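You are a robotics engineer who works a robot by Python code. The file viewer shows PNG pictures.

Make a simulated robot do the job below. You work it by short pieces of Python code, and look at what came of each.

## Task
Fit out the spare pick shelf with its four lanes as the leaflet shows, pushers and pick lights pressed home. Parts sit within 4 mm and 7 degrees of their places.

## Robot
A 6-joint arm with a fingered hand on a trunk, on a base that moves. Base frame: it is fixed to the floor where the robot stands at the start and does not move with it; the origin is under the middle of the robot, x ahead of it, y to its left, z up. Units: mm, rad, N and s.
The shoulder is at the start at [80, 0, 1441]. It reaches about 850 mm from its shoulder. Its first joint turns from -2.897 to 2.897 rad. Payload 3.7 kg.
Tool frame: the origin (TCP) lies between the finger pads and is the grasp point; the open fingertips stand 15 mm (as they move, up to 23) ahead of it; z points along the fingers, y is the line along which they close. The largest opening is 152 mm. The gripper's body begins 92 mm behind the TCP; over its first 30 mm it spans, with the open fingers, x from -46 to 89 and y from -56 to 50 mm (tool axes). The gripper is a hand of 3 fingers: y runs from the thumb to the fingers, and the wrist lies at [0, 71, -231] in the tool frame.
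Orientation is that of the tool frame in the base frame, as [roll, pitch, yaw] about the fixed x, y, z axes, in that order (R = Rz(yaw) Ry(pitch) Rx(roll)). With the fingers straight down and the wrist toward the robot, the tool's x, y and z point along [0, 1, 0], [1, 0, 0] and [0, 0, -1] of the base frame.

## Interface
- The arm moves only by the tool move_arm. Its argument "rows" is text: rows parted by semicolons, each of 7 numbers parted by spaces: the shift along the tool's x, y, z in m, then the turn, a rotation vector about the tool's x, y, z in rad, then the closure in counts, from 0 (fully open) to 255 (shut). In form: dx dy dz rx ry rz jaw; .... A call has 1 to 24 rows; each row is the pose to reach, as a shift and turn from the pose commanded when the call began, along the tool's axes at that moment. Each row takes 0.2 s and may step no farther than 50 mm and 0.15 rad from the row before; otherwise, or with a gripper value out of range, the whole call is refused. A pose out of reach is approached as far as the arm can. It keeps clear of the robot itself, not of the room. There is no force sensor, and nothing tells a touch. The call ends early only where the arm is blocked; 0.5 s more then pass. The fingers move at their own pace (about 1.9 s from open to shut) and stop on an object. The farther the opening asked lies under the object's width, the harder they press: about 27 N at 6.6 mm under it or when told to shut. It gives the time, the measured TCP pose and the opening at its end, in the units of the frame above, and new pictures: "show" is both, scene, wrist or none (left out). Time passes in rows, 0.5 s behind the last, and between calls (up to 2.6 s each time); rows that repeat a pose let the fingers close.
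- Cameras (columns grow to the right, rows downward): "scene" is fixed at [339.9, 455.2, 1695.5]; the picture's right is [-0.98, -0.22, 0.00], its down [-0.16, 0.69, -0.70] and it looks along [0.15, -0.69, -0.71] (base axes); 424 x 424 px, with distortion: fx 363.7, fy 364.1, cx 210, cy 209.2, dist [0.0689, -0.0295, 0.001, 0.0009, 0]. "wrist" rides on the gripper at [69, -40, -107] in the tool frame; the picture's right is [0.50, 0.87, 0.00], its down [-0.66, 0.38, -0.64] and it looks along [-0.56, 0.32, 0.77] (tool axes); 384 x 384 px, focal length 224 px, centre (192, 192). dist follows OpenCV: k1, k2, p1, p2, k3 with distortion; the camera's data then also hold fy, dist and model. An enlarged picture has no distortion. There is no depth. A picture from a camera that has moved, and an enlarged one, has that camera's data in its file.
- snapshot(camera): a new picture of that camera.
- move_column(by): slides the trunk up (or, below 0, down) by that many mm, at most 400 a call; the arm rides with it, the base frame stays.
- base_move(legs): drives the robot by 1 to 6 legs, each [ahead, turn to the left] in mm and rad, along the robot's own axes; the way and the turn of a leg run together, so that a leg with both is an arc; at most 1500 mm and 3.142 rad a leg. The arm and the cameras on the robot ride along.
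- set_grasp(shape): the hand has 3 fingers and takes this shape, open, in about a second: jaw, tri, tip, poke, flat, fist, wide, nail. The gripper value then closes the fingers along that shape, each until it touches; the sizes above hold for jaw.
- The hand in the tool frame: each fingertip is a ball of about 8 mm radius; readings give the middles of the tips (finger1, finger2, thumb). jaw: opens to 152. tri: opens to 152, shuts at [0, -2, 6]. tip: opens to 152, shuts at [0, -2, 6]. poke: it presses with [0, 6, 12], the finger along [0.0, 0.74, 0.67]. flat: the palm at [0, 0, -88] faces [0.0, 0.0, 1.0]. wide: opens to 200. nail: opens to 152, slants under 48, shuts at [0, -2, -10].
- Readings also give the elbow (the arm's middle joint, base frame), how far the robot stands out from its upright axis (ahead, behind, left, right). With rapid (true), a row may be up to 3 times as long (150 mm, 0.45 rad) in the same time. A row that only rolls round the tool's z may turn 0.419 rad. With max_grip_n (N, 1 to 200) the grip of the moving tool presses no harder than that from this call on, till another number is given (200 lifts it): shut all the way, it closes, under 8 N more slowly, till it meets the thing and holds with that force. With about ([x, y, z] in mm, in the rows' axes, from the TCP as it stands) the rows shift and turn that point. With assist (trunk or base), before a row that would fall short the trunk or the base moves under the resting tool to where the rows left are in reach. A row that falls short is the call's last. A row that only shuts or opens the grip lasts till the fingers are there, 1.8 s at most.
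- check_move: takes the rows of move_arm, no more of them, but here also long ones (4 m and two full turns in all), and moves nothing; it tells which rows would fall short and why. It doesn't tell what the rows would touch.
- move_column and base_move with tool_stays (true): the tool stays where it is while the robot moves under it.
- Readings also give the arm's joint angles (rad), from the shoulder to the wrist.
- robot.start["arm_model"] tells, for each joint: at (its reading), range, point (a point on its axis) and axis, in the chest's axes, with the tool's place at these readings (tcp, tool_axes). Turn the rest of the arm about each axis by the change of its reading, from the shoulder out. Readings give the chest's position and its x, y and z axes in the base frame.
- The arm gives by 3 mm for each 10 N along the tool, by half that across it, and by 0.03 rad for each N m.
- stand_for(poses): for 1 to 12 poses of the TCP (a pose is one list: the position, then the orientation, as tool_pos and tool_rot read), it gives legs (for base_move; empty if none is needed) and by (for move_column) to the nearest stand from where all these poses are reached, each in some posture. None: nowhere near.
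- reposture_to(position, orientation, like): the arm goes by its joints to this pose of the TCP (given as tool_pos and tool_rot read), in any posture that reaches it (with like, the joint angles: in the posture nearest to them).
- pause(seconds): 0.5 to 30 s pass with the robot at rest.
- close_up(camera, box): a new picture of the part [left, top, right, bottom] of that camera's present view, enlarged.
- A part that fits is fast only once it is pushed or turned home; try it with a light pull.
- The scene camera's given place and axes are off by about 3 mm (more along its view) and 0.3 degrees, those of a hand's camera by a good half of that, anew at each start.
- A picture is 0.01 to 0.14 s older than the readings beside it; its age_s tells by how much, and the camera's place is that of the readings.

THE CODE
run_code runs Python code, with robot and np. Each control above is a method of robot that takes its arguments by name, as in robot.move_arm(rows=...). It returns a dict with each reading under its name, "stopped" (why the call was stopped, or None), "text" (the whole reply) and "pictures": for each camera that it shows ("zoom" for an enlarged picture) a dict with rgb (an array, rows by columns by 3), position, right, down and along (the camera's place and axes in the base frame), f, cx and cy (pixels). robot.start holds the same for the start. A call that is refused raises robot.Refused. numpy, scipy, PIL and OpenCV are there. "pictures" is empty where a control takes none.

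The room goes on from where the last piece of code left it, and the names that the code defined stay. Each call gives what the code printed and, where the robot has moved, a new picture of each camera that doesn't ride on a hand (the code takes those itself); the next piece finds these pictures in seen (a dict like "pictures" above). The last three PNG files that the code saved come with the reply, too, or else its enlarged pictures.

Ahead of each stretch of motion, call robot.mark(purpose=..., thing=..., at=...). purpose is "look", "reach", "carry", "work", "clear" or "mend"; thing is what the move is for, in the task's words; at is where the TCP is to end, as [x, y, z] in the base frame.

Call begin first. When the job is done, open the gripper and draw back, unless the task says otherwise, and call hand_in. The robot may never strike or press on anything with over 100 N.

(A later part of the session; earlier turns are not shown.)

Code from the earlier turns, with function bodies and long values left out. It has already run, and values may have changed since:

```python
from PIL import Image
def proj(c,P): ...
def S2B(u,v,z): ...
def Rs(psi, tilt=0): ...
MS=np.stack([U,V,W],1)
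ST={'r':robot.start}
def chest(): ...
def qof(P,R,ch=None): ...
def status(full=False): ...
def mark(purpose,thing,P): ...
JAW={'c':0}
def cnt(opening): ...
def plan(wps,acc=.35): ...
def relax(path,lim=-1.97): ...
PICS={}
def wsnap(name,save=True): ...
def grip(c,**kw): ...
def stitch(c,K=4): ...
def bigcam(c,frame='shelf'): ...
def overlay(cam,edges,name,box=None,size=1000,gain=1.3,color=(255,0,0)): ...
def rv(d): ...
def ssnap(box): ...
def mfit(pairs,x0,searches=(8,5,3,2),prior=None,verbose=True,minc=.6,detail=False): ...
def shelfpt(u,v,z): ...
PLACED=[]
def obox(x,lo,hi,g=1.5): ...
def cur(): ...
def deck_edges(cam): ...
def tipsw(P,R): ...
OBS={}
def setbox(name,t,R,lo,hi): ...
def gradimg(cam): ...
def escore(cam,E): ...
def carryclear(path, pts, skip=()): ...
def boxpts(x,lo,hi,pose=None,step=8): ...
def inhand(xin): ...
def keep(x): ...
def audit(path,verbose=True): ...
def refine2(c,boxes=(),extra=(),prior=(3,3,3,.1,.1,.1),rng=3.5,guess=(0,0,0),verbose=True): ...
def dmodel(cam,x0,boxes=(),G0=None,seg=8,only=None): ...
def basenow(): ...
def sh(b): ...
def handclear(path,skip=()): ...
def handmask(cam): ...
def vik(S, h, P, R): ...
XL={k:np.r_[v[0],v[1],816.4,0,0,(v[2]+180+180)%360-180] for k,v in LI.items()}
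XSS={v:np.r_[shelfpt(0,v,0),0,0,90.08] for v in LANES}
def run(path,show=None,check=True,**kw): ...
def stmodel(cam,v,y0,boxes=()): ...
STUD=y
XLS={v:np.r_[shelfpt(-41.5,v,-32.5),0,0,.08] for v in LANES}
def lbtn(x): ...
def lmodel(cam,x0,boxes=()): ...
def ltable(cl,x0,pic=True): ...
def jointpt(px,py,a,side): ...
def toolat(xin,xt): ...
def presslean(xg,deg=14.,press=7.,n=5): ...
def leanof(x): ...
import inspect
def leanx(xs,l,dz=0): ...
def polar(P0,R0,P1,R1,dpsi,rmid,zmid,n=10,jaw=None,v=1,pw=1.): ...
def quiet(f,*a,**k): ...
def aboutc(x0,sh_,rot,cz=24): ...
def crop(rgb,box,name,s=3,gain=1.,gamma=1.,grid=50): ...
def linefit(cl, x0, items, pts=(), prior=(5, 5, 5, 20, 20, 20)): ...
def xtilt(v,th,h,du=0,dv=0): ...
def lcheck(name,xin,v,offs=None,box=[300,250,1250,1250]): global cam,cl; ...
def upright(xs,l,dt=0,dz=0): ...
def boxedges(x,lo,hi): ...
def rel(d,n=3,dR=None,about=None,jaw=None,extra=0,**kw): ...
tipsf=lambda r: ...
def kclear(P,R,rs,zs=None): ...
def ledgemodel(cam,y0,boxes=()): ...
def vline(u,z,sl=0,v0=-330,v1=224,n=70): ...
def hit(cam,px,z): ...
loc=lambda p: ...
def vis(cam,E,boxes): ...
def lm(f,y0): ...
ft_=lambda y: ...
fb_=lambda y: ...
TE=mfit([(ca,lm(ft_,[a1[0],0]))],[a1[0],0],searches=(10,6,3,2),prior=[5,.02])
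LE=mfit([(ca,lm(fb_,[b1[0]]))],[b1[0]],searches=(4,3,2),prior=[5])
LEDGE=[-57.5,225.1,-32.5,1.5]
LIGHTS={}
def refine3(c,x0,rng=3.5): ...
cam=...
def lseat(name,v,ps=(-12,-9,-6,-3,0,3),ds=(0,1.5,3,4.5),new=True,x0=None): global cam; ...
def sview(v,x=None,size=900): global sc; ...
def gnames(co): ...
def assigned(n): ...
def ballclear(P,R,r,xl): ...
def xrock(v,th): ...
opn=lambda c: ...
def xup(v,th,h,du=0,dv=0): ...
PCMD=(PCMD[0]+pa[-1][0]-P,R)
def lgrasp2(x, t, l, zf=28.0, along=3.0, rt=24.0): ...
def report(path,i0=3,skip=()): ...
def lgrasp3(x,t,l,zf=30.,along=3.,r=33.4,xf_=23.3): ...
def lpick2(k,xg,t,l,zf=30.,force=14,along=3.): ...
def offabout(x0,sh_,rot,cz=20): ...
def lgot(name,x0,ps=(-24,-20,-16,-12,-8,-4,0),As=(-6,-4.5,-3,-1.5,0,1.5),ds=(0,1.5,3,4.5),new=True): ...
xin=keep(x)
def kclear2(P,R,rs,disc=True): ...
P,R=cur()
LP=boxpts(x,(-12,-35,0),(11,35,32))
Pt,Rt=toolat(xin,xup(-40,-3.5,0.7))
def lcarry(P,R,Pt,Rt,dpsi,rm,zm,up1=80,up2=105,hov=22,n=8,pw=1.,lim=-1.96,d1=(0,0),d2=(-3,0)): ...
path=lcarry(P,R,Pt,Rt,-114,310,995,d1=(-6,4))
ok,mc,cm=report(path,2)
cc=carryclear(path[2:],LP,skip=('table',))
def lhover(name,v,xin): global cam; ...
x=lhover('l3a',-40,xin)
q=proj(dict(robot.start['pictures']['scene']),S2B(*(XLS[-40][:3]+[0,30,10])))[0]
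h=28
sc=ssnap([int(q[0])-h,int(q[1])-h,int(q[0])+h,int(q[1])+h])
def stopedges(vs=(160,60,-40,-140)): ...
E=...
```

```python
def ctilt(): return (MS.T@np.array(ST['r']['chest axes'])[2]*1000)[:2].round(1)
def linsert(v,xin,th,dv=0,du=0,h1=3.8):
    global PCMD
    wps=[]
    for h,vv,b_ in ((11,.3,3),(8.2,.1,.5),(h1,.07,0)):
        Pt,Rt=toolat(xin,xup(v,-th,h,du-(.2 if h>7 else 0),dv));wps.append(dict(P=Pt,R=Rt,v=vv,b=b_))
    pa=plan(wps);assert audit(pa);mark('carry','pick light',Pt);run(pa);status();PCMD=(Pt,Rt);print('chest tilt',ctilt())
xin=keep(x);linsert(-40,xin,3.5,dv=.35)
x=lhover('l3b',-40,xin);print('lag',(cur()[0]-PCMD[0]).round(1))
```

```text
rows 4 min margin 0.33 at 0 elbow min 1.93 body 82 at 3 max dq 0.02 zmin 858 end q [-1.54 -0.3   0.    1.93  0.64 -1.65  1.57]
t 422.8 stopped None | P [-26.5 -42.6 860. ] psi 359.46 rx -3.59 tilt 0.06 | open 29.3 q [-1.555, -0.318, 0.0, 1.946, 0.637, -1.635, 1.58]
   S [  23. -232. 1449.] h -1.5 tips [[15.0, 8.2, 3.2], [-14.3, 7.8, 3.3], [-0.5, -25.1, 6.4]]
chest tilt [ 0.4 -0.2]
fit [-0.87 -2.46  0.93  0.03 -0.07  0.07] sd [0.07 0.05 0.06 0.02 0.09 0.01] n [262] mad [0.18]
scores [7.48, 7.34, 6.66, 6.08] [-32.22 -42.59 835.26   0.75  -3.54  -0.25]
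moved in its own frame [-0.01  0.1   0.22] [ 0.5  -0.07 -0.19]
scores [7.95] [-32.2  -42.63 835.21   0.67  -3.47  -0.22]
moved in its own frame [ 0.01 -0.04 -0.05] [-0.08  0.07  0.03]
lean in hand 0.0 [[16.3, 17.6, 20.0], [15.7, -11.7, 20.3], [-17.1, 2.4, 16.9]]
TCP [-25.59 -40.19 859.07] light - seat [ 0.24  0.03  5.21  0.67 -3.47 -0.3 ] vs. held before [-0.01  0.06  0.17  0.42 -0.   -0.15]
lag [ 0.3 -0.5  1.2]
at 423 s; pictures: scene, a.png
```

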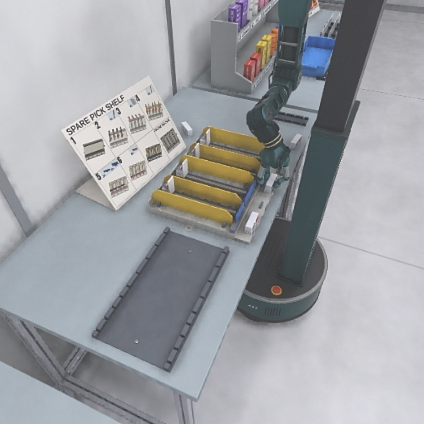

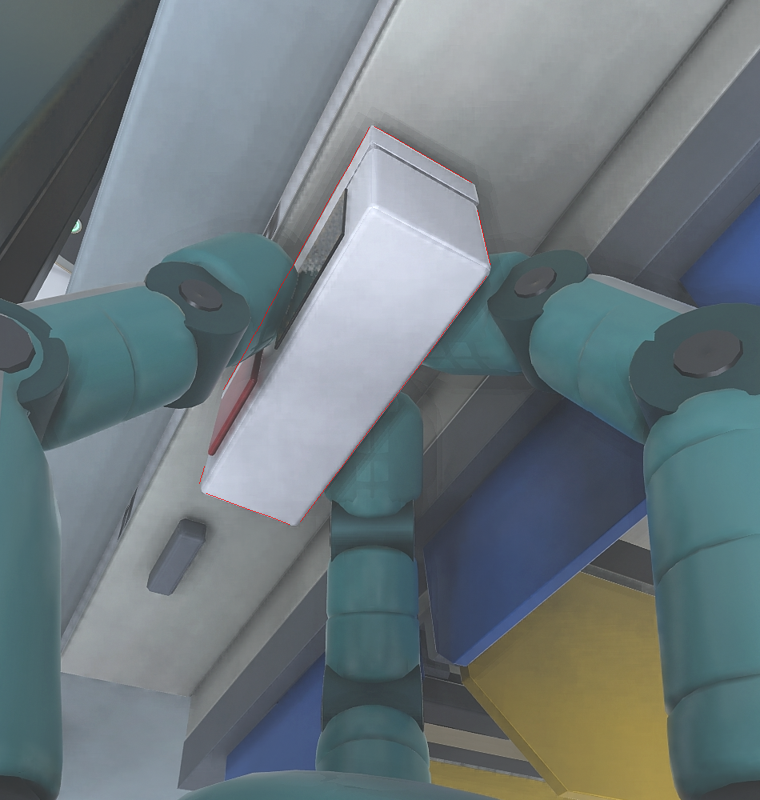

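```python
def lpress(v,xin,th0,th1,hs=(1.5,-1.5,-4.5,-6.8,-6.8,-3,.5,2.8)):
    global PCMD
    P0_,R0_=PCMD;Pa,Ra=toolat(xin,xup(v,-th0,3.8));pa=[]
    for i,h in enumerate(hs):
        s=min(1,(i+1)/3);Pb,Rb=toolat(xin,xup(v,-(th0+(th1-th0)*s),h));pa.append((P0_+Pb-Pa,Rb@Ra.T@R0_,JAW['c']))
    mark('work','pick light',toolat(xin,XLS[v])[0]);ST['pose']=PCMD;run(pa);status();PCMD=pa[-1][:2];print('chest tilt',ctilt())
lpress(-40,xin,3.5,2.5)
x=lseat('l3c',-40,ps=(-6,-3,0,3),ds=(0,1.5,3,4.5));print('lag',(cur()[0]-PCMD[0]).round(1));sview(-40)
```

```text
t 424.9 stopped None | P [-26.6 -43.9 856.4] psi 359.70 rx -2.61 tilt 0.34 | open 29.3 q [-1.529, -0.311, 0.0, 1.922, 0.653, -1.644, 1.55]
   S [  21. -231. 1450.] h -1.5 tips [[13.7, 8.2, 3.7], [-14.3, 7.8, 3.3], [-0.5, -25.1, 6.4]]
chest tilt [-0.1  0.4]
fit [-1.62 -3.6   1.86  0.11 -0.29  0.11] sd [0.03 0.06 0.03 0.02 0.04 0.01] n [260] mad [0.16]
scores [7.67, 7.67, 7.66, 7.66] [-32.04 -43.1  830.19  -0.15  -2.13   0.02]
moved in its own frame [ 0.4  -0.45  0.19] [-0.15 -2.13 -0.06]
scores [7.83] [-32.04 -43.1  830.2   -0.14  -2.14   0.03]
moved in its own frame [0. 0. 0.] [ 0.01 -0.01  0.01]
TCP [-25.01 -40.31 854.52] light - seat [ 0.4  -0.44  0.2  -0.14 -2.14 -0.05] lean in hand 0.2
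[[16.2, 16.3, 20.3], [15.6, -11.7, 20.9], [-17.1, 2.4, 17.6]]
lag [ 0.4 -0.6 -2.2]
at 425 s; pictures: scene, a.png, s.png
```

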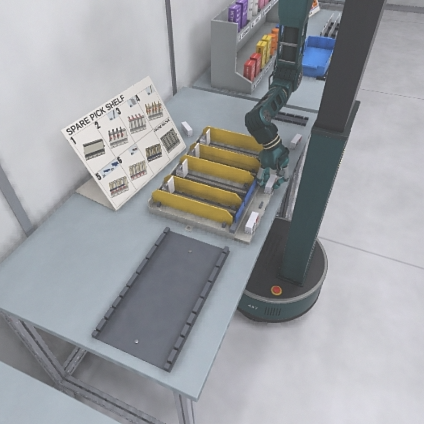

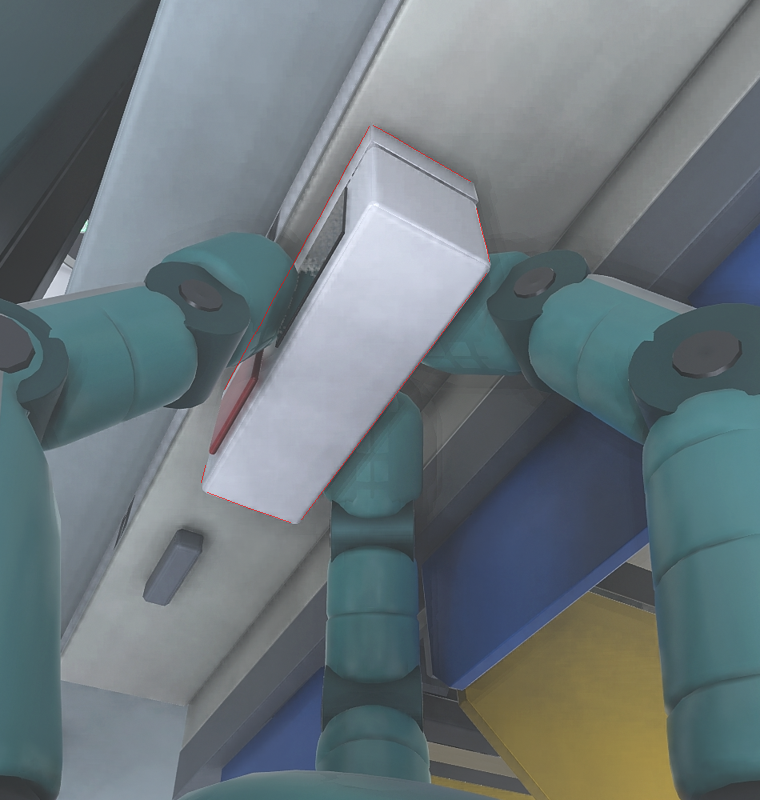

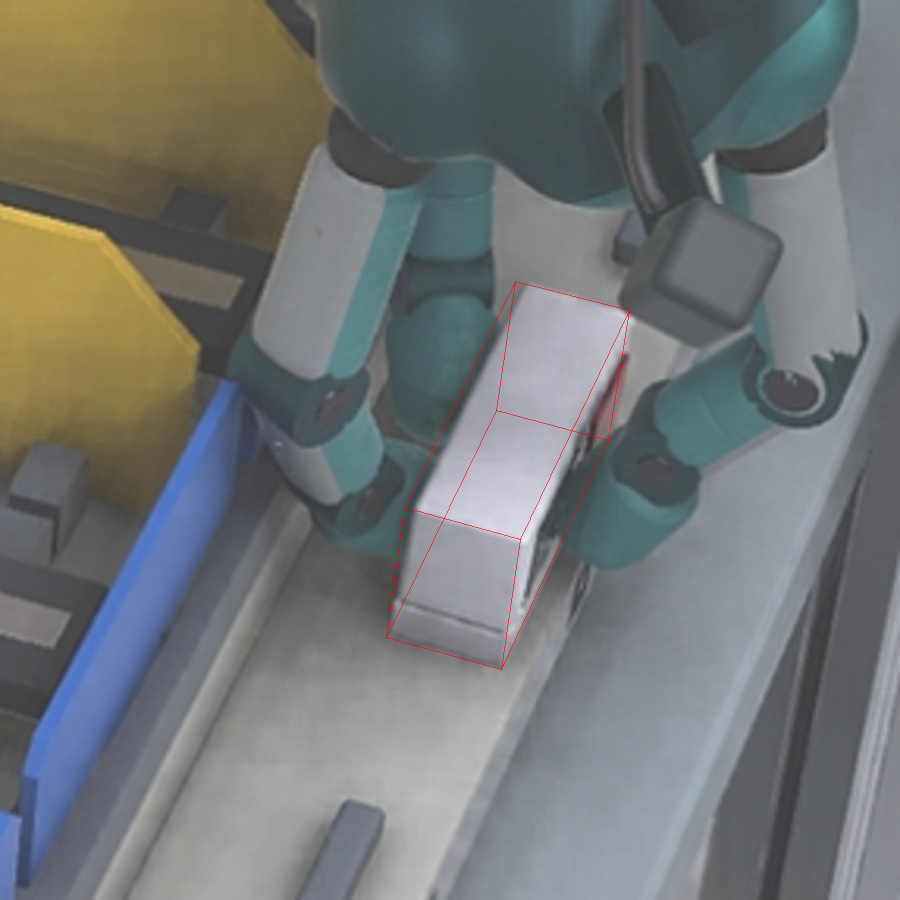

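```python
def lgrasp4(x,t,l=0,zf=23.,along=3.):
    # settled grip: fingers r=16.5 (z 3.3) at height zf on the back face, light square to the hand
    R=rv(x[3:6])@rv([0,-l,0])@Rs(0,t);pf=x[:3]+rv(x[3:6])@[16.2,along,zf];return pf-R@[0,8.1,3.3],R
b=basenow()
def marg(P,R,dz=(0,25)):
    S=np.r_[sh(b),chest()[0][2]];o=[vik(S,b[2],P+[0,0,d],R) for d in dz];return 'BA'[int(o[0][1]<0)]+'%.2f'%min(float(a[0]) for a in o)
for k in ('L1','L2'):
  for l in (0,10): print(k,l,[(t,marg(*lgrasp4(XL[k],t,l))) for t in (-15,-10,-5,0,5,10,15)])
for v in (60,-140):
    for th in (3,12):print(v,th,[(t,marg(*lgrasp4(xup(v,-th,.5),t))) for t in (-15,-10,-5,0,5,10,15)])
for v,ts in ((60,(0,-8,-15)),(-140,(8,12,15))):
  for t in ts:
    for zf in (21,24,26): print(v,t,zf,[(th,min(kclear2(*lgrasp4(xup(v,-th,.5),t,0,zf),(16.5,16.5,25)).values(),default=7),min(kclear2(*lgrasp4(xup(v,-th,.5),t,0,zf),(16.5,16.5,25),False).values(),default=7)) for th in (2.5,4,6)])
Image.new('RGB',(8,8)).save('a.png')
```

```text
L1 0 [(-15, 'A0.11'), (-10, 'A0.17'), (-5, 'A0.11'), (0, 'A0.04'), (5, 'A-0.03'), (10, 'A-0.09'), (15, 'A-0.15')]
L1 10 [(-15, 'A0.22'), (-10, 'A0.17'), (-5, 'A0.10'), (0, 'A0.03'), (5, 'A-0.03'), (10, 'A-0.10'), (15, 'A-0.17')]
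L2 0 [(-15, 'A-1.00'), (-10, 'A0.04'), (-5, 'A0.02'), (0, 'A0.02'), (5, 'A0.03'), (10, 'A0.04'), (15, 'A0.06')]
L2 10 [(-15, 'A0.08'), (-10, 'A0.07'), (-5, 'A0.07'), (0, 'A0.08'), (5, 'A0.10'), (10, 'A0.13'), (15, 'A0.15')]
60 3 [(-15, 'B0.41'), (-10, 'B0.42'), (-5, 'B0.34'), (0, 'B0.28'), (5, 'B0.23'), (10, 'B0.18'), (15, 'B0.14')]
60 12 [(-15, 'B0.35'), (-10, 'B0.36'), (-5, 'B0.38'), (0, 'B0.31'), (5, 'B0.26'), (10, 'B0.21'), (15, 'B0.17')]
-140 3 [(-15, 'B-0.25'), (-10, 'B-0.19'), (-5, 'B-0.12'), (0, 'B-0.05'), (5, 'B0.01'), (10, 'B0.08'), (15, 'B0.13')]
-140 12 [(-15, 'B-0.22'), (-10, 'B-0.17'), (-5, 'B-0.10'), (0, 'B-0.04'), (5, 'B0.03'), (10, 'B0.09'), (15, 'B0.16')]
60 0 21 [(2.5, -2.6, -0.3), (4, -1.0, 1.6), (6, 1.0, 4.2)]
60 0 24 [(2.5, -2.1, 1.1), (4, -0.8, 3.1), (6, 1.4, 5.7)]
60 0 26 [(2.5, -0.1, 2.4), (4, 1.0, 4.3), (6, 2.8, 6.9)]
60 -8 21 [(2.5, -4.5, -1.1), (4, -3.0, 0.5), (6, -1.0, 2.6)]
60 -8 24 [(2.5, -4.4, -0.9), (4, -2.8, 0.7), (6, -0.7, 3.0)]
60 -8 26 [(2.5, -3.0, -0.7), (4, -1.9, 1.1), (6, -0.4, 3.6)]
60 -15 21 [(2.5, -3.6, -1.3), (4, -3.5, 0.1), (6, -1.7, 2.0)]
60 -15 24 [(2.5, -3.6, -1.2), (4, -3.3, 0.3), (6, -1.4, 2.3)]
60 -15 26 [(2.5, -3.6, -1.1), (4, -3.1, 0.4), (6, -1.2, 2.5)]
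-140 8 21 [(2.5, -2.7, -0.9), (4, -1.4, 0.7), (6, -0.9, 2.8)]
-140 8 24 [(2.5, -2.6, -0.8), (4, -1.1, 0.9), (6, 0.8, 3.2)]
-140 8 26 [(2.5, -2.5, -0.6), (4, -1.0, 1.3), (6, 1.0, 3.7)]
-140 12 21 [(2.5, -2.7, -1.1), (4, -1.6, 0.4), (6, 0.2, 2.4)]
-140 12 24 [(2.5, -2.7, -0.9), (4, -1.4, 0.6), (6, 0.5, 2.7)]
-140 12 26 [(2.5, -2.6, -0.9), (4, -1.2, 0.8), (6, 0.7, 2.9)]
-140 15 21 [(2.5, -1.5, -1.1), (4, -1.5, 0.3), (6, -0.1, 2.2)]
-140 15 24 [(2.5, -1.5, -1.0), (4, -1.5, 0.5), (6, 0.2, 2.5)]
-140 15 26 [(2.5, -1.5, -0.9), (4, -1.4, 0.6), (6, 0.4, 2.7)]
at 425 s; pictures: a.png
```

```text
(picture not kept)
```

```python
def lrelease(v,dry=False,dt=0):
    P,R=PCMD;tp=np.array(ST['r']['fingertips']);Pn=P-[0,0,2.5];th=Pn+R@tp[2];pa=[]
    for du,l,o in ((0,1,24),(-.7,4,32),(-1.5,7.5,40),(-2,10,47),(-2,10,47)):
        D=rv([0,-l,0])@rv([dt*l/10,0,0]);pa.append((th+D@(Pn-th)+[du,0,0],D@R,cnt(o)));r_=max(o/2+8,16.5) if o>28 else 16.5
        if dry:print(kclear2(*pa[-1][:2],(r_,r_,max(r_,25))),end=' ')
    if dry: print(((pa[-1][0]+tipsf(31.5)@pa[-1][1].T-XLS[v][:3])).round(1).tolist())
    assert audit(pa)
    if not dry:
        mark('clear','pick light',pa[-1][0]);ST['pose']=PCMD;run(pa);status()
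        tp=np.array(ST['r']['fingertips']);print((pa[-1][0]+tp@pa[-1][1].T-XLS[v][:3]).round(1).tolist(),'tilt',ctilt())
        LIGHTS[v]=XLS[v].copy();setbox('li%d'%v,XLS[v][:3],rv(XLS[v][3:]),(-12,-35,0),(11,35,32));ST['pose']=pa[-1][:2]
    return pa
pa=lrelease(-40,True)
def lgrasp5(x,t,l,zf=26.,along=3.,r=31.):
    # open hand around the light, with even gaps; zf = height of the two fingertips
    R=rv(x[3:6])@rv([0,-l,0])@Rs(0,t);pf=x[:3]+rv(x[3:6])@[1.5*r*np.cos(np.radians(l))/2-l*.05,along,zf];return pf-R@[0,r/2,6.],R
Pg,Rg=lgrasp5(XL['L2'],11,10,29);print(((Pg+tipsf(31)@Rg.T-Rg[:,2]-XL['L2'][:3])@rv(XL['L2'][3:])).round(1).tolist(),marg(Pg,Rg),qof(Pg,Rg).round(2));handclear([(Pg+[0,0,d],Rg,cnt(46)) for d in (0,40,90)],skip=('L2',))
sv=ST.get('pose');ST['pose']=pa[-1][:2];P,R=cur()
Ph=Pg+[0,0,42]
for rm,zm in ((260,985),(300,985)):
    path=lcarry(P,R,Ph,Rg,50,rm,zm,up1=85,up2=75,hov=0,d2=(-15,0));report(path,2)
print([(p.round(0).tolist(),round(float(np.degrees(np.arccos(-r[2,2]))))) for p,r,j in path]);ST['pose']=sv
Image.new('RGB',(8,8)).save('a.png')
```

```text
{60: -0.7, -40: 1.2, -140: 2.1, 'rail': 2.2} {60: -1.6, -40: 3.9, -140: 2.7, 'rail': 3.5} {60: 2.0, -140: 3.6, 'rail': 5.2} {60: 4.5, -140: 5.7, 'rail': 4.9} {60: 4.5, -140: 5.7, 'rail': 4.9} [[20.5, 30.1, 24.9], [20.0, -24.5, 25.1], [-25.9, 3.2, 14.7]]
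rows 5 min margin 0.37 at 0 elbow min 1.92 body 82 at 0 max dq 0.08 zmin 855 end q [-1.76 -0.3   0.    1.95  0.47 -1.57  1.76]
[[23.3, 29.4, 24.0], [21.5, -23.4, 34.0], [-23.4, 3.0, 20.9]] A0.11 [-0.11  0.2   0.    1.35 -0.49 -1.81 -0.76]
hand clearance [('table', (12, 0, 10)), ('dv-200', (15, 0, 18)), ('leaflet', (24, 0, 2)), ('wall', (36, 0, 18))]
rows 19 min margin 0.05 at 3 elbow min 1.53 body 21 at 8 max dq 0.27 zmin 866 end q [-0.11  0.19  0.    1.53 -0.52 -1.96 -0.84]
clearance [('L2', (25, 16, 10)), ('sp-40', (29, 0, 0)), ('pu-40', (30, 7, 10)), ('dv0', (34, 1, 0))]
hand to column 46
max lean 45 zmax 985
rows 20 min margin 0.05 at 18 elbow min 1.53 body 46 at 9 max dq 0.26 zmin 866 end q [-0.11  0.19  0.    1.53 -0.52 -1.96 -0.84]
clearance [('L2', (25, 17, 10)), ('sp-40', (29, 0, 0)), ('pu-40', (30, 7, 10)), ('dv0', (33, 1, 0))]
hand to column 46
max lean 46 zmax 985
[([-29.0, -40.0, 866.0], 13), ([-29.0, -40.0, 889.0], 13), ([-28.0, -39.0, 925.0], 13), ([-8.0, -23.0, 951.0], 12), ([30.0, -1.0, 962.0], 14), ([72.0, 13.0, 971.0], 20), ([116.0, 17.0, 977.0], 26), ([161.0, 12.0, 982.0], 33), ([204.0, -0.0, 984.0], 39), ([244.0, -21.0, 985.0], 44), ([281.0, -47.0, 985.0], 46), ([312.0, -80.0, 984.0], 46), ([338.0, -116.0, 981.0], 43), ([358.0, -157.0, 977.0], 39), ([372.0, -199.0, 972.0], 34), ([381.0, -235.0, 964.0], 29), ([387.0, -250.0, 944.0], 24), ([392.0, -252.0, 920.0], 20), ([396.0, -252.0, 898.0], 16), ([397.0, -252.0, 891.0], 15)]
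at 425 s; pictures: a.png
```

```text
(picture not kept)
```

```python
pa=lrelease(-40)
tp=np.array(ST['r']['fingertips']);assert np.hypot(tp[:,0],tp[:,1]).min()>26
P,R=cur();Pg,Rg=lgrasp5(XL['L2'],11,10,25.5);Ph=Pg+[0,0,44]
path=lcarry(P,R,Ph,Rg,50,295,982,up1=85,up2=70,hov=0,d2=(-15,0));ok,mc,cm=report(path,2)
assert ok and mc>12 and cm>30
mark('reach','pick light',Pg);run(path);status()
c=wsnap('l2h',False);stitch(c);cl=handmask(bigcam(c));xg=ltable(cl,XL['L2']);print(xg.round(2));sview(-40)
```

```text
rows 5 min margin 0.37 at 0 elbow min 1.92 body 82 at 0 max dq 0.08 zmin 855 end q [-1.76 -0.3   0.    1.95  0.47 -1.57  1.76]
t 426.5 stopped None | P [-29.4 -41.9 860.7] psi 359.54 rx -12.30 tilt 0.12 | open 49.3 q [-1.765, -0.307, 0.0, 1.96, 0.475, -1.564, 1.766]
   S [  21. -232. 1450.] h -1.5 tips [[28.6, 16.8, 6.1], [-28.1, 15.9, 6.4], [0.1, -32.6, 5.5]]
[[21.3, 31.4, 26.0], [20.0, -25.3, 25.7], [-27.3, 3.3, 15.9]] tilt [0.3 0.1]
rows 20 min margin 0.05 at 4 elbow min 1.52 body 44 at 9 max dq 0.26 zmin 866 end q [-0.11  0.19  0.    1.52 -0.52 -1.95 -0.84]
clearance [('pu-40', (15, 8, 10)), ('L2', (23, 17, 10)), ('dv0', (24, 0, 0)), ('sp-40', (24, 0, 0))]
hand to column 46
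max lean 45 zmax 982
t 432.8 stopped None | P [ 395.4 -255.   887.7] psi 49.95 rx -9.91 tilt 10.91 | open 47.9 q [-0.105, 0.188, 0.0, 1.522, -0.517, -1.946, -0.845]
   S [  21. -233. 1450.] h -1.5 tips [[27.7, 16.4, 6.7], [-28.1, 15.9, 6.4], [0.1, -32.6, 5.5]]
fit [ 397.88 -258.53  817.39   50.02] sd [0.06 0.02 0.1  0.05] n [87] mad [0.13]
[ 397.88 -258.53  817.39    0.      0.     50.02]
at 433 s; pictures: scene, a.png, s.png
```

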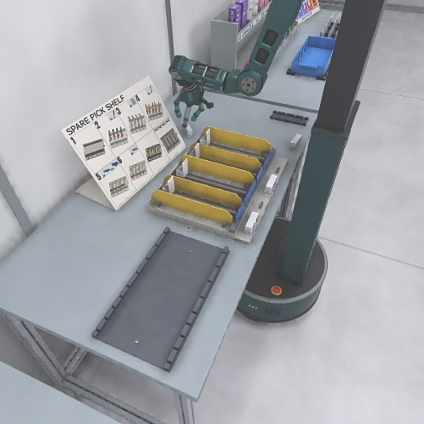

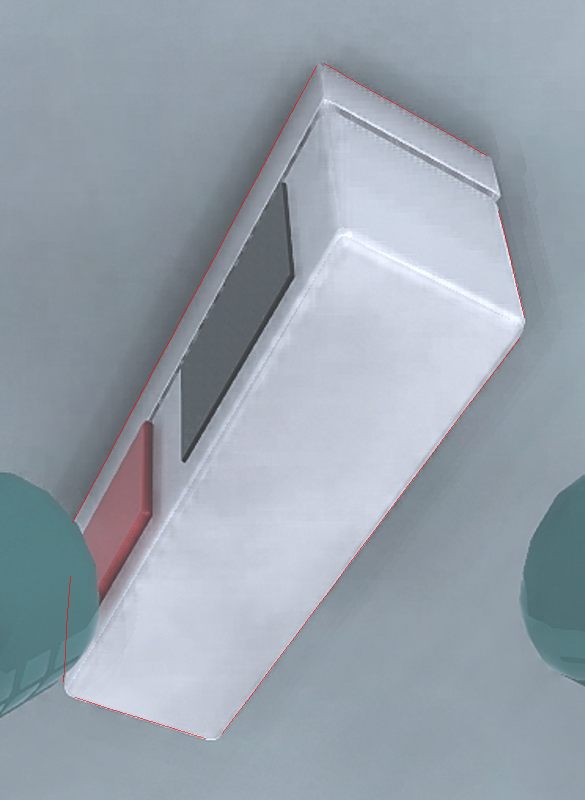

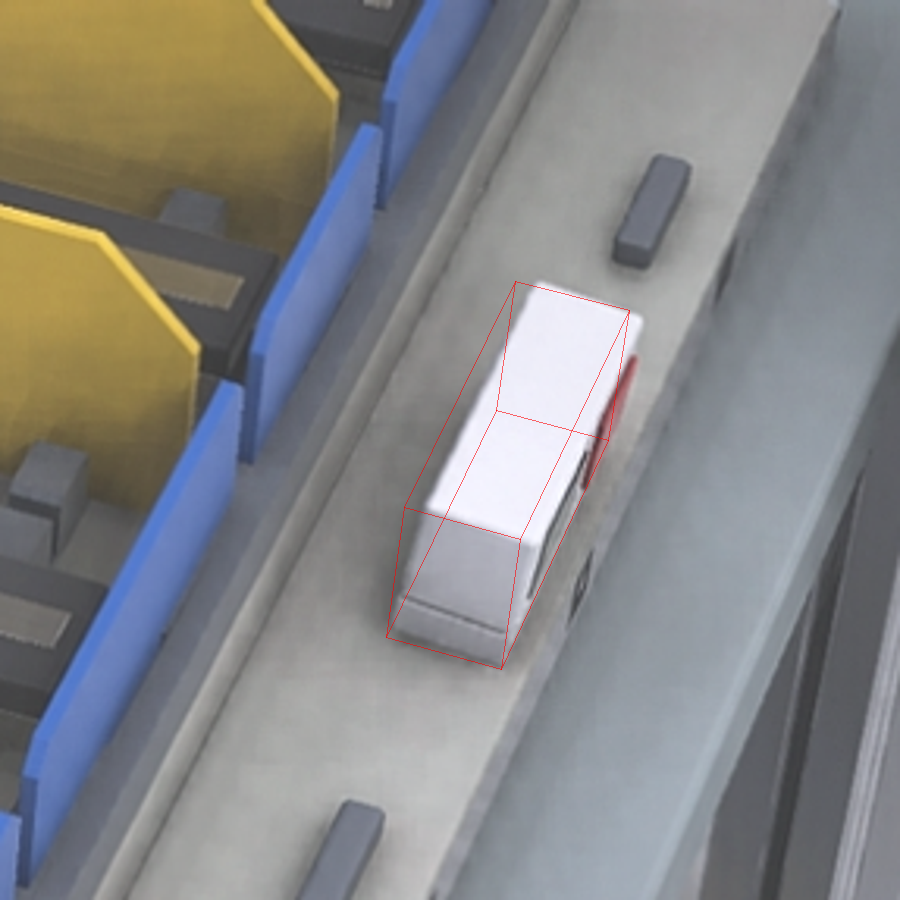

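```python
def lscene(v,pic='s',h=24):
    global sc
    q=proj(dict(robot.start['pictures']['scene']),S2B(*(XLS[v][:3]+[0,0,20])))[0];sc=ssnap([int(q[0])-h,int(q[1])-h,int(q[0])+h,int(q[1])+h]);gradimg(sc);xs=XLS[v]
    def E_(x):
        P_=lambda a,b,z:x[:3]+rv(x[3:])@[a,b,z]
        return [(P_(10.7,-33,31.7),P_(10.7,33,31.7)),(P_(-9,-34.7,31.7),P_(9,-34.7,31.7)),(P_(-9,34.6,31.6),P_(9,34.6,31.6)),(P_(-10,35,9),P_(10,35,9)),(P_(-10,35,0),P_(10,35,0)),(P_(11,35,1),P_(11,35,8)),(P_(10.7,34.7,11),P_(10.7,34.7,30)),(P_(-10.7,-33,31.7),P_(-10.7,-28,31.7))]
    c=[(escore(sc,np.array(E_(xs+[a,b_,d,0,p,0]))),a,b_,d,p) for a in np.arange(-2,2.1,.5) for b_ in (-.5,0,.5,1) for d in np.arange(0,5,.5) for p in np.arange(-12,6,1.)]
    b_=max(c);y=mfit([(sc,lambda y:E_(xs+[y[0],0,y[1],0,y[2],0]))],[b_[1],b_[3],b_[4]],searches=(3,2),prior=[3,3,5],minc=.5)
    x=xs+[y[0],0,y[1],0,y[2],0];overlay(sc,E_(x),pic,box=[0,0,sc['rgb'].shape[1],sc['rgb'].shape[0]],size=800,gain=1.0);print(v,np.round(b_,1),'u,h,tilt',y.round(2));return x
x40=lscene(-40,'a');x160=lscene(160,'b')
```

```text
fit [-0.49  2.2  -5.94] sd [0.32 0.26 0.66] n [17] mad [0.1]
-40 [ 8.  -0.5  0.   3.  -4. ] u,h,tilt [-0.49  2.2  -5.94]
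fit [-0.66 -0.16  0.51] sd [0.29 0.22 0.63] n [22] mad [0.09]
160 [ 7.7 -0.5  0.   2.   0. ] u,h,tilt [-0.66 -0.16  0.51]
at 433 s; pictures: a.png, b.png
```

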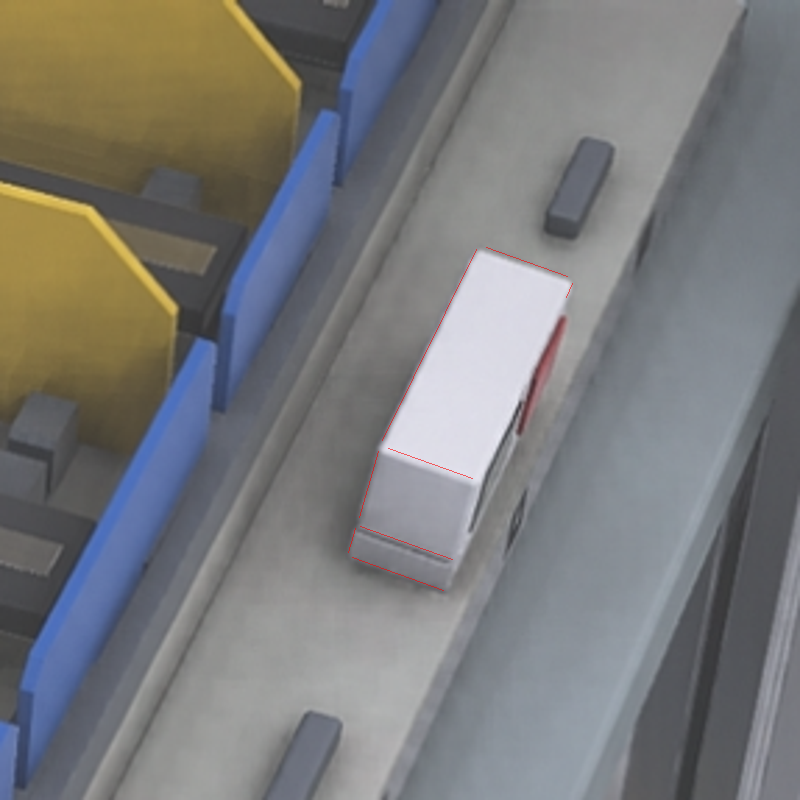

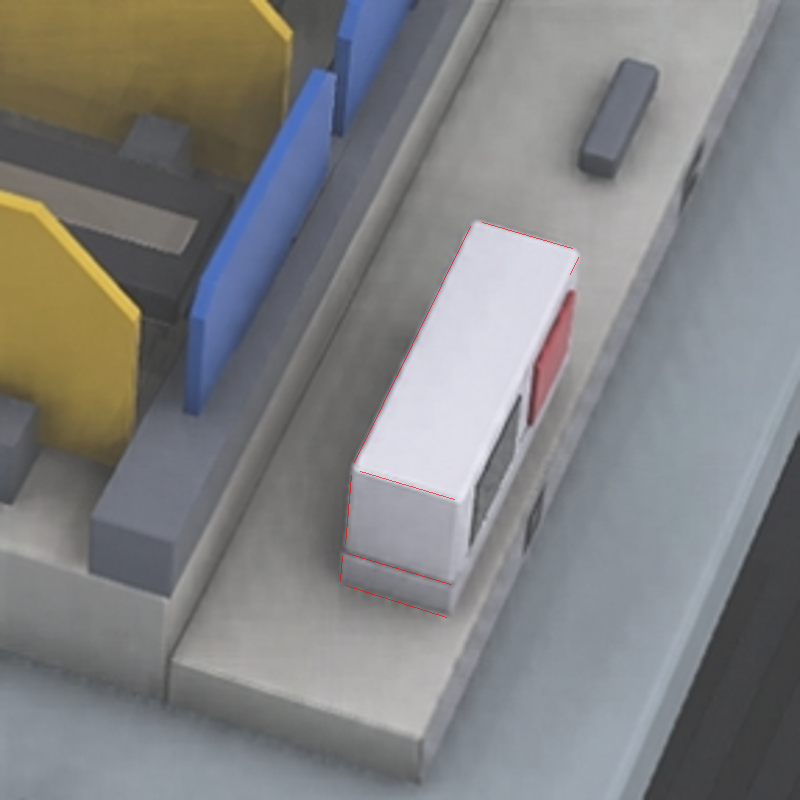

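```python
def lpick3(k,xg,t,l,zf,force=14,along=3.):
    Pg,Rg=lgrasp5(xg,t,l,zf,along,r=32)
    wps=[dict(P=Pg+[0,0,27],R=Rg,b=10,v=.5),dict(P=Pg,v=.35)]
    pa=plan(wps);assert audit(pa) and qof(Pg,Rg)[3]>.6 and handclear(pa,skip=('table',k))>4
    mark('reach','pick light',Pg);OBS.pop(k);run(pa);status();print('chest tilt',ctilt())
    print(((tipsw(Pg,Rg)-xg[:3])@rv(xg[3:])).round(1).tolist())
    grip(cnt(14),max_grip_n=force)
lpick3('L2',xg,11,10,25.5)
x=lgot('l2g',xg,ps=(-16,-13,-10,-7,-4,0),As=(-4.5,-3,-1.5,0,1.5),ds=(-1.5,0,1.5,3));xin=keep(x)
```

```text
rows 4 min margin 0.08 at 0 elbow min 1.34 body 182 at 0 max dq 0.07 zmin 846 end q [-0.12  0.21  0.    1.34 -0.49 -1.8  -0.75]
hand clearance [('dv-200', (13, 3, 18)), ('leaflet', (23, 3, 2)), ('wall', (33, 3, 18)), ('shelf', (57, 3, 18))]
t 434.0 stopped None | P [ 398.3 -252.6  845.2] psi 50.01 rx -9.91 tilt 10.91 | open 47.9 q [-0.115, 0.206, 0.0, 1.34, -0.49, -1.805, -0.752]
   S [  21. -233. 1450.] h -1.5 tips [[27.7, 16.4, 6.7], [-28.1, 15.9, 6.4], [0.1, -32.6, 5.5]]
chest tilt [-0.1 -0. ]
[[24.5, 30.1, 19.7], [22.1, -24.6, 30.4], [-24.8, 3.2, 17.5]]
t 435.3 stopped None | P [ 398.7 -252.7  845.3] psi 50.04 rx -9.80 tilt 10.91 | open 30.9 q [-0.115, 0.206, 0.0, 1.339, -0.49, -1.805, -0.752]
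   S [  21. -233. 1450.] h -1.5 tips [[14.0, 8.2, 3.3], [-13.4, 8.9, 2.8], [0.0, -25.9, 5.8]]
scores [7.33, 7.33, 7.33, 7.28] [ 399.84 -257.89  818.79    4.59  -10.39   49.91]
moved in its own frame [ 1.75 -1.08  1.4 ] [ -0.22 -11.     0.05]
scores [7.31] [ 399.32 -257.72  819.28    5.55  -10.5    49.96]
moved in its own frame [-0.11  0.51  0.52] [ 0.79 -0.48 -0.01]
lean in hand -1.6 [[16.6, 17.0, 18.5], [17.4, -9.7, 24.4], [-17.5, 2.8, 19.9]]
at 435 s; pictures: scene, a.png
```

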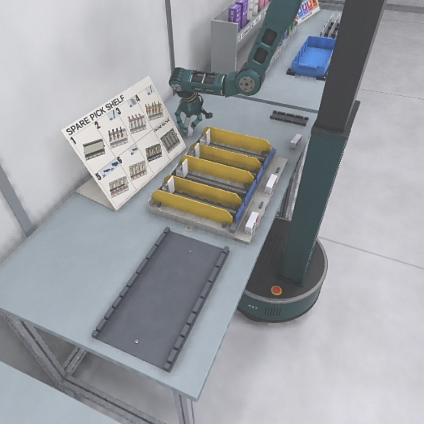

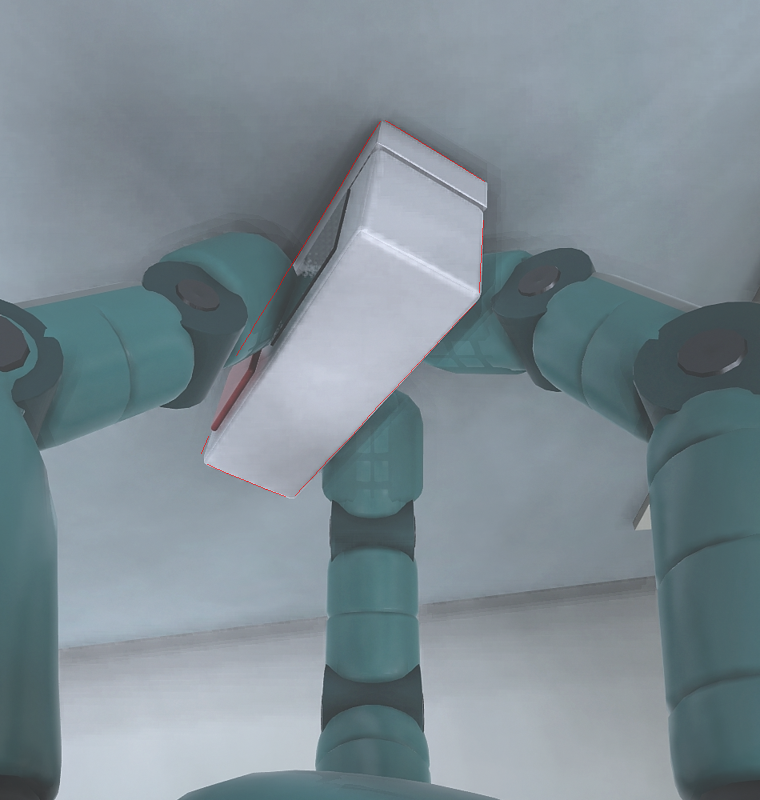

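```python
P,R=cur();LP=boxpts(x,(-12,-35,0),(11,35,32));Pt,Rt=toolat(xin,xup(-140,-5.5,1));tp=np.array(ST['r']['fingertips']);rs=np.hypot(tp[:,0],tp[:,1])
print(Pt,marg(Pt,Rt),kclear2(Pt,Rt,rs),kclear2(Pt,Rt,rs,False))
for rm,zm,u2 in ((280,990,95),(310,990,95),(330,985,90)):
    path=lcarry(P,R,Pt,Rt,-50,rm,zm,up2=u2,d1=(-12,0),d2=(-3,10));report(path,2);carryclear(path[2:],LP,skip=('table',))
print([(p.round(0).tolist(),round(float(np.degrees(np.arccos(-r[2,2]))))) for p,r,j in path])
Image.new('RGB',(8,8)).save('a.png')
```

```text
[ -26.15294754 -138.66947439  856.47975181] B0.10 {-40: 4.9, -140: -1.3, 'rail': 1.5} {-40: 4.9, -140: 0.6, 'rail': 5.1}
rows 21 min margin 0.05 at 16 elbow min 1.37 body 41 at 12 max dq 0.26 zmin 853 end q [-1.55 -0.47  0.    2.09  0.64 -1.8   1.69]
clearance [('dv-80', (11, 18, 2)), ('sp-140', (12, 18, 2)), ('rail', (13, 18, 0)), ('sp-40', (13, 18, 2))]
hand to column 33
max lean 46 zmax 990
carried [('pu-40', (11, 7)), ('leaflet', (20, 2)), ('ledge', (22, 18)), ('rail', (24, 17))]
rows 22 min margin 0.05 at 4 elbow min 1.37 body 58 at 14 max dq 0.26 zmin 853 end q [-1.55 -0.47  0.    2.09  0.64 -1.8   1.69]
clearance [('dv-80', (11, 19, 2)), ('sp-140', (12, 19, 2)), ('rail', (13, 19, 0)), ('sp-40', (13, 19, 2))]
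hand to column 33
max lean 46 zmax 990
carried [('leaflet', (12, 2)), ('ledge', (22, 19)), ('pu-40', (22, 7)), ('rail', (24, 18))]
rows 23 min margin 0.05 at 19 elbow min 1.37 body 67 at 15 max dq 0.24 zmin 853 end q [-1.55 -0.47  0.    2.09  0.64 -1.8   1.69]
clearance [('leaflet', (11, 2, 5)), ('dv-80', (11, 20, 2)), ('sp-140', (12, 20, 2)), ('rail', (13, 20, 0))]
hand to column 33
max lean 45 zmax 985
carried [('leaflet', (2, 3)), ('pu60', (21, 8)), ('ledge', (22, 20)), ('rail', (24, 19))]
[([398.0, -253.0, 853.0], 15), ([394.0, -253.0, 875.0], 15), ([389.0, -249.0, 909.0], 19), ([387.0, -220.0, 933.0], 26), ([386.0, -177.0, 944.0], 31), ([378.0, -135.0, 954.0], 36), ([362.0, -94.0, 962.0], 41), ([340.0, -56.0, 969.0], 43), ([311.0, -23.0, 975.0], 45), ([277.0, 5.0, 980.0], 44), ([238.0, 26.0, 983.0], 41), ([196.0, 39.0, 985.0], 35), ([152.0, 43.0, 985.0], 29), ([108.0, 39.0, 983.0], 23), ([67.0, 24.0, 980.0], 17), ([30.0, -1.0, 975.0], 11), ([1.0, -34.0, 969.0], 5), ([-17.0, -73.0, 960.0], 2), ([-25.0, -110.0, 949.0], 7), ([-28.0, -128.0, 931.0], 12), ([-28.0, -134.0, 907.0], 12), ([-27.0, -138.0, 886.0], 12), ([-27.0, -139.0, 878.0], 12)]
at 435 s; pictures: a.png
```

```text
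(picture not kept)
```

```python
path=lcarry(P,R,Pt,Rt,-50,292,1000,up2=95,d1=(-22,-4),d2=(-3,10));ok,mc,cm=report(path,2);cc=carryclear(path[2:],LP,skip=('table',))
assert ok and mc>10 and cc>15 and cm>25
mark('carry','pick light',Pt);run(path);status()
x=lhover('l2a',-140,xin)
overlay(cam,list(cam['E'])+stopedges((-40,-140)),'b',box=[150,0,1500,1400],size=1100,gain=1.2)
```

```text
rows 22 min margin 0.05 at 17 elbow min 1.37 body 45 at 13 max dq 0.26 zmin 852 end q [-1.55 -0.47  0.    2.09  0.64 -1.8   1.69]
clearance [('dv-80', (11, 19, 2)), ('sp-140', (12, 19, 2)), ('rail', (13, 19, 0)), ('sp-40', (13, 19, 2))]
hand to column 33
max lean 48 zmax 1000
carried [('ledge', (22, 19)), ('leaflet', (23, 3)), ('rail', (24, 18)), ('shelf', (25, 19))]
t 442.2 stopped None | P [ -25.4 -135.1  878.5] psi 0.01 rx -3.90 tilt 11.31 | open 28.8 q [-1.541, -0.461, 0.0, 2.093, 0.639, -1.803, 1.689]
   S [  21. -233. 1450.] h -1.5 tips [[13.1, 7.4, 3.3], [-11.1, 6.9, 2.5], [-0.2, -26.3, 6.8]]
fit [-0.51  3.71  0.71  0.15  0.13  0.08] sd [0.03 0.1  0.04 0.04 0.02 0.02] n [155] mad [0.12]
scores [7.69, 7.69, 7.69, 7.69] [ -31.1  -142.94  850.18    4.     -7.12    0.65]
moved in its own frame [-0.31 -0.19 -2.1 ] [ 3.99 -1.42  0.47]
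scores [7.73] [ -31.14 -142.72  850.41    4.28   -7.3     0.71]
moved in its own frame [-0.01  0.23  0.21] [ 0.28 -0.17  0.05]
lean in hand -3.3 [[16.9, 17.5, 18.9], [16.5, -5.6, 26.2], [-17.0, 4.1, 21.0]]
TCP [ -24.93 -138.79  877.8 ] light - seat [ 1.16 -0.06 20.41  4.28 -7.3   0.63] vs. held before [-0.14  0.02 -1.89  4.24 -1.6   0.73]
at 442 s; pictures: scene, a.png, b.png
```

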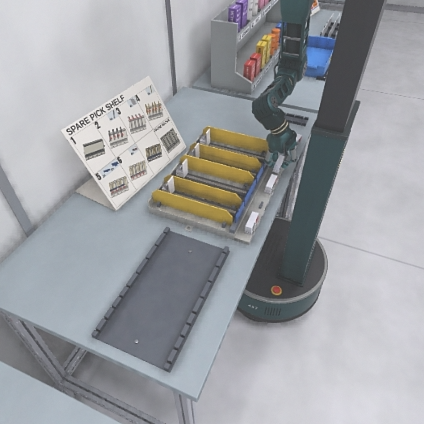

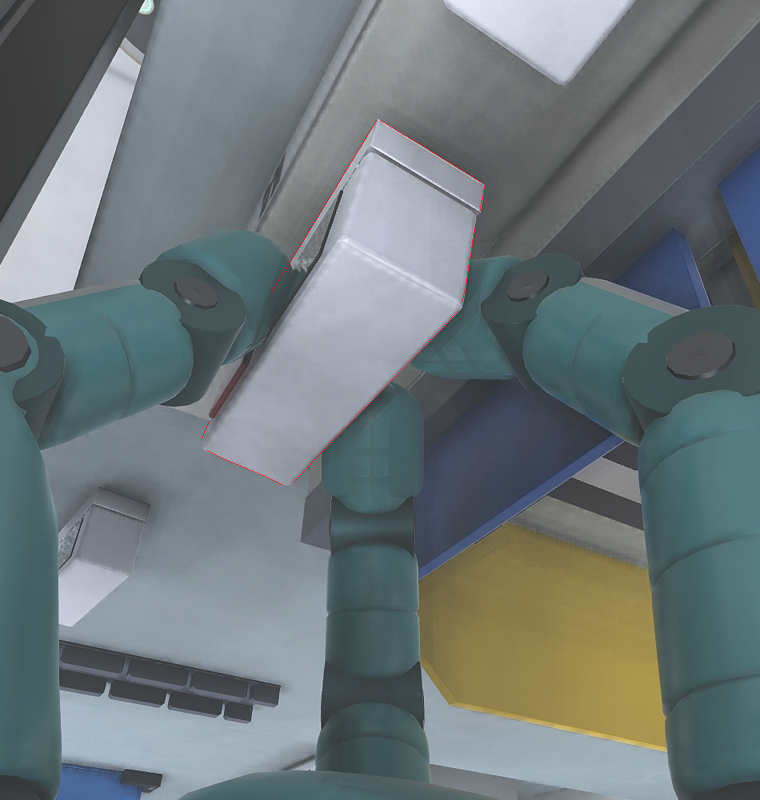

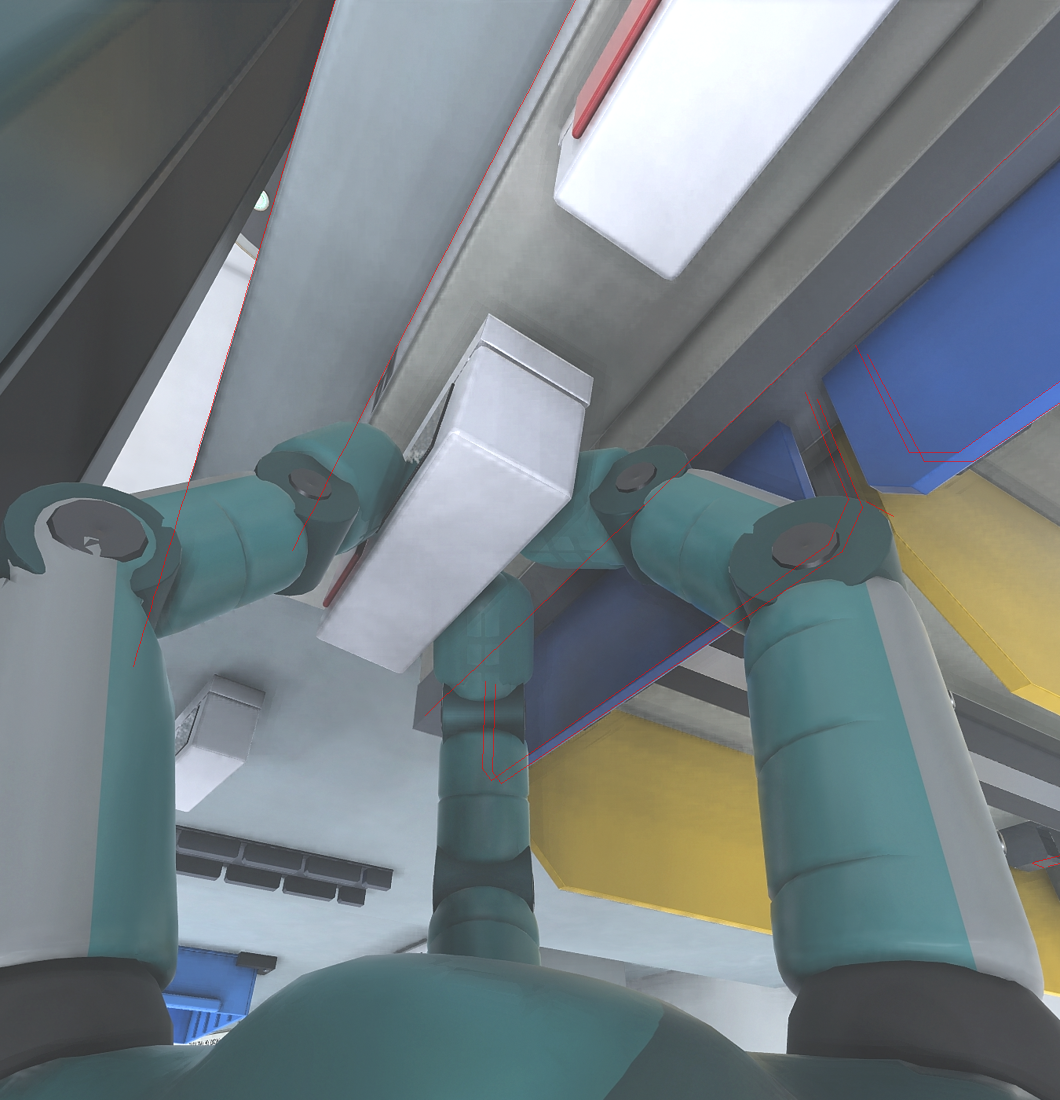

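```python
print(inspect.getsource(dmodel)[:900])
def refine4(c,x0,guess=(0,-2.5,0),rng=3.5,stops=(-40,-140)):
    c['pose']=c.get('pose_read',c['pose']);cm=bigcam(c);bx_=[obox(x0,(-17,-37,-1),(15,37,37),0)]+[obox(x_,(-15,-35,0),(11,35,34),1) for x_ in LIGHTS.values()]
    ex=list(deck_edges(cm))+list(ledgemodel(cm,LEDGE,bx_)(LEDGE))+ft_(TE)+fb_(LE)
    for v in XLS: ex+=list(stmodel(cm,v,STUD,bx_)(STUD))
    for v in stops:
        L=35 if v in (160,-40) else 55
        for s_ in (-1,1):
            o=cm['position']-XSS[v][:3];du=1.5 if s_*o[1]>L else -1.5   # silhouette side of that end
            zs=np.linspace(2,25,7);pts=[XSS[v][:3]+[du,s_*L,z] for z in zs];ex+=list(zip(pts,pts[1:]))
    sv=PLACED[:];PLACED[:]=[p for p in sv if min(np.linalg.norm(p[0]-XSS[v][:3]) for v in XSS)>3]
    try: return refine2(c,bx_,extra=ex,rng=rng,guess=guess)
    finally: PLACED[:]=sv
c=PICS['l2a'];xin=keep(x);ST.pop('pose');cam=refine4(c,inhand(xin),guess=(-.5,3*-1,.5),rng=2.1);ST['pose']=c['pose'];x=inhand(xin);print(cur()[0],(x-XLS[-140]).round(2))
E=list(cam['E'])+boxedges(XLS[-40]+[.4,-.44,1.2,0,-6,0],(-11,-35,31.5),(11,35,31.6))
for v in (-80,-200): E+=[(shelfpt(30,v+s_,47.5),shelfpt(200,v+s_,47.5)) for s_ in (-1.5,1.5)]
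overlay(cam,E,'b',box=[350,0,1536,1250],size=1200,gain=1.2)
```

```text
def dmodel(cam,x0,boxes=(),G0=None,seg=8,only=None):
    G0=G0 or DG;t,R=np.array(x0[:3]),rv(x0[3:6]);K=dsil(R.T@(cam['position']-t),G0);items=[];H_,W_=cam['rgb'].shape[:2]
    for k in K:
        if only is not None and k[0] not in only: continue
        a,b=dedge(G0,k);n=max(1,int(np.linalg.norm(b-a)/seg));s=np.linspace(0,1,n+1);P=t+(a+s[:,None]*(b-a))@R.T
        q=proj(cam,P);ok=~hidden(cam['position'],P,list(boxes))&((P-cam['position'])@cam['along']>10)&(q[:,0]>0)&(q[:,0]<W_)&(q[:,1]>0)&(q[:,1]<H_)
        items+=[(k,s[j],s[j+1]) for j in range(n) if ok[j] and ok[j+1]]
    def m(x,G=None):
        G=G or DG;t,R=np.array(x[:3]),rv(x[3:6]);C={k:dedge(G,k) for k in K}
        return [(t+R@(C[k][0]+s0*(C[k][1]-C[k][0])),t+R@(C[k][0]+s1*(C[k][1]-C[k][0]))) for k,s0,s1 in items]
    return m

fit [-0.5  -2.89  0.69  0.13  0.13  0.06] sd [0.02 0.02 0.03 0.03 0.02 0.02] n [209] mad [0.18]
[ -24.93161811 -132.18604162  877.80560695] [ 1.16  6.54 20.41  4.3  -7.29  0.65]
at 442 s; pictures: b.png
```

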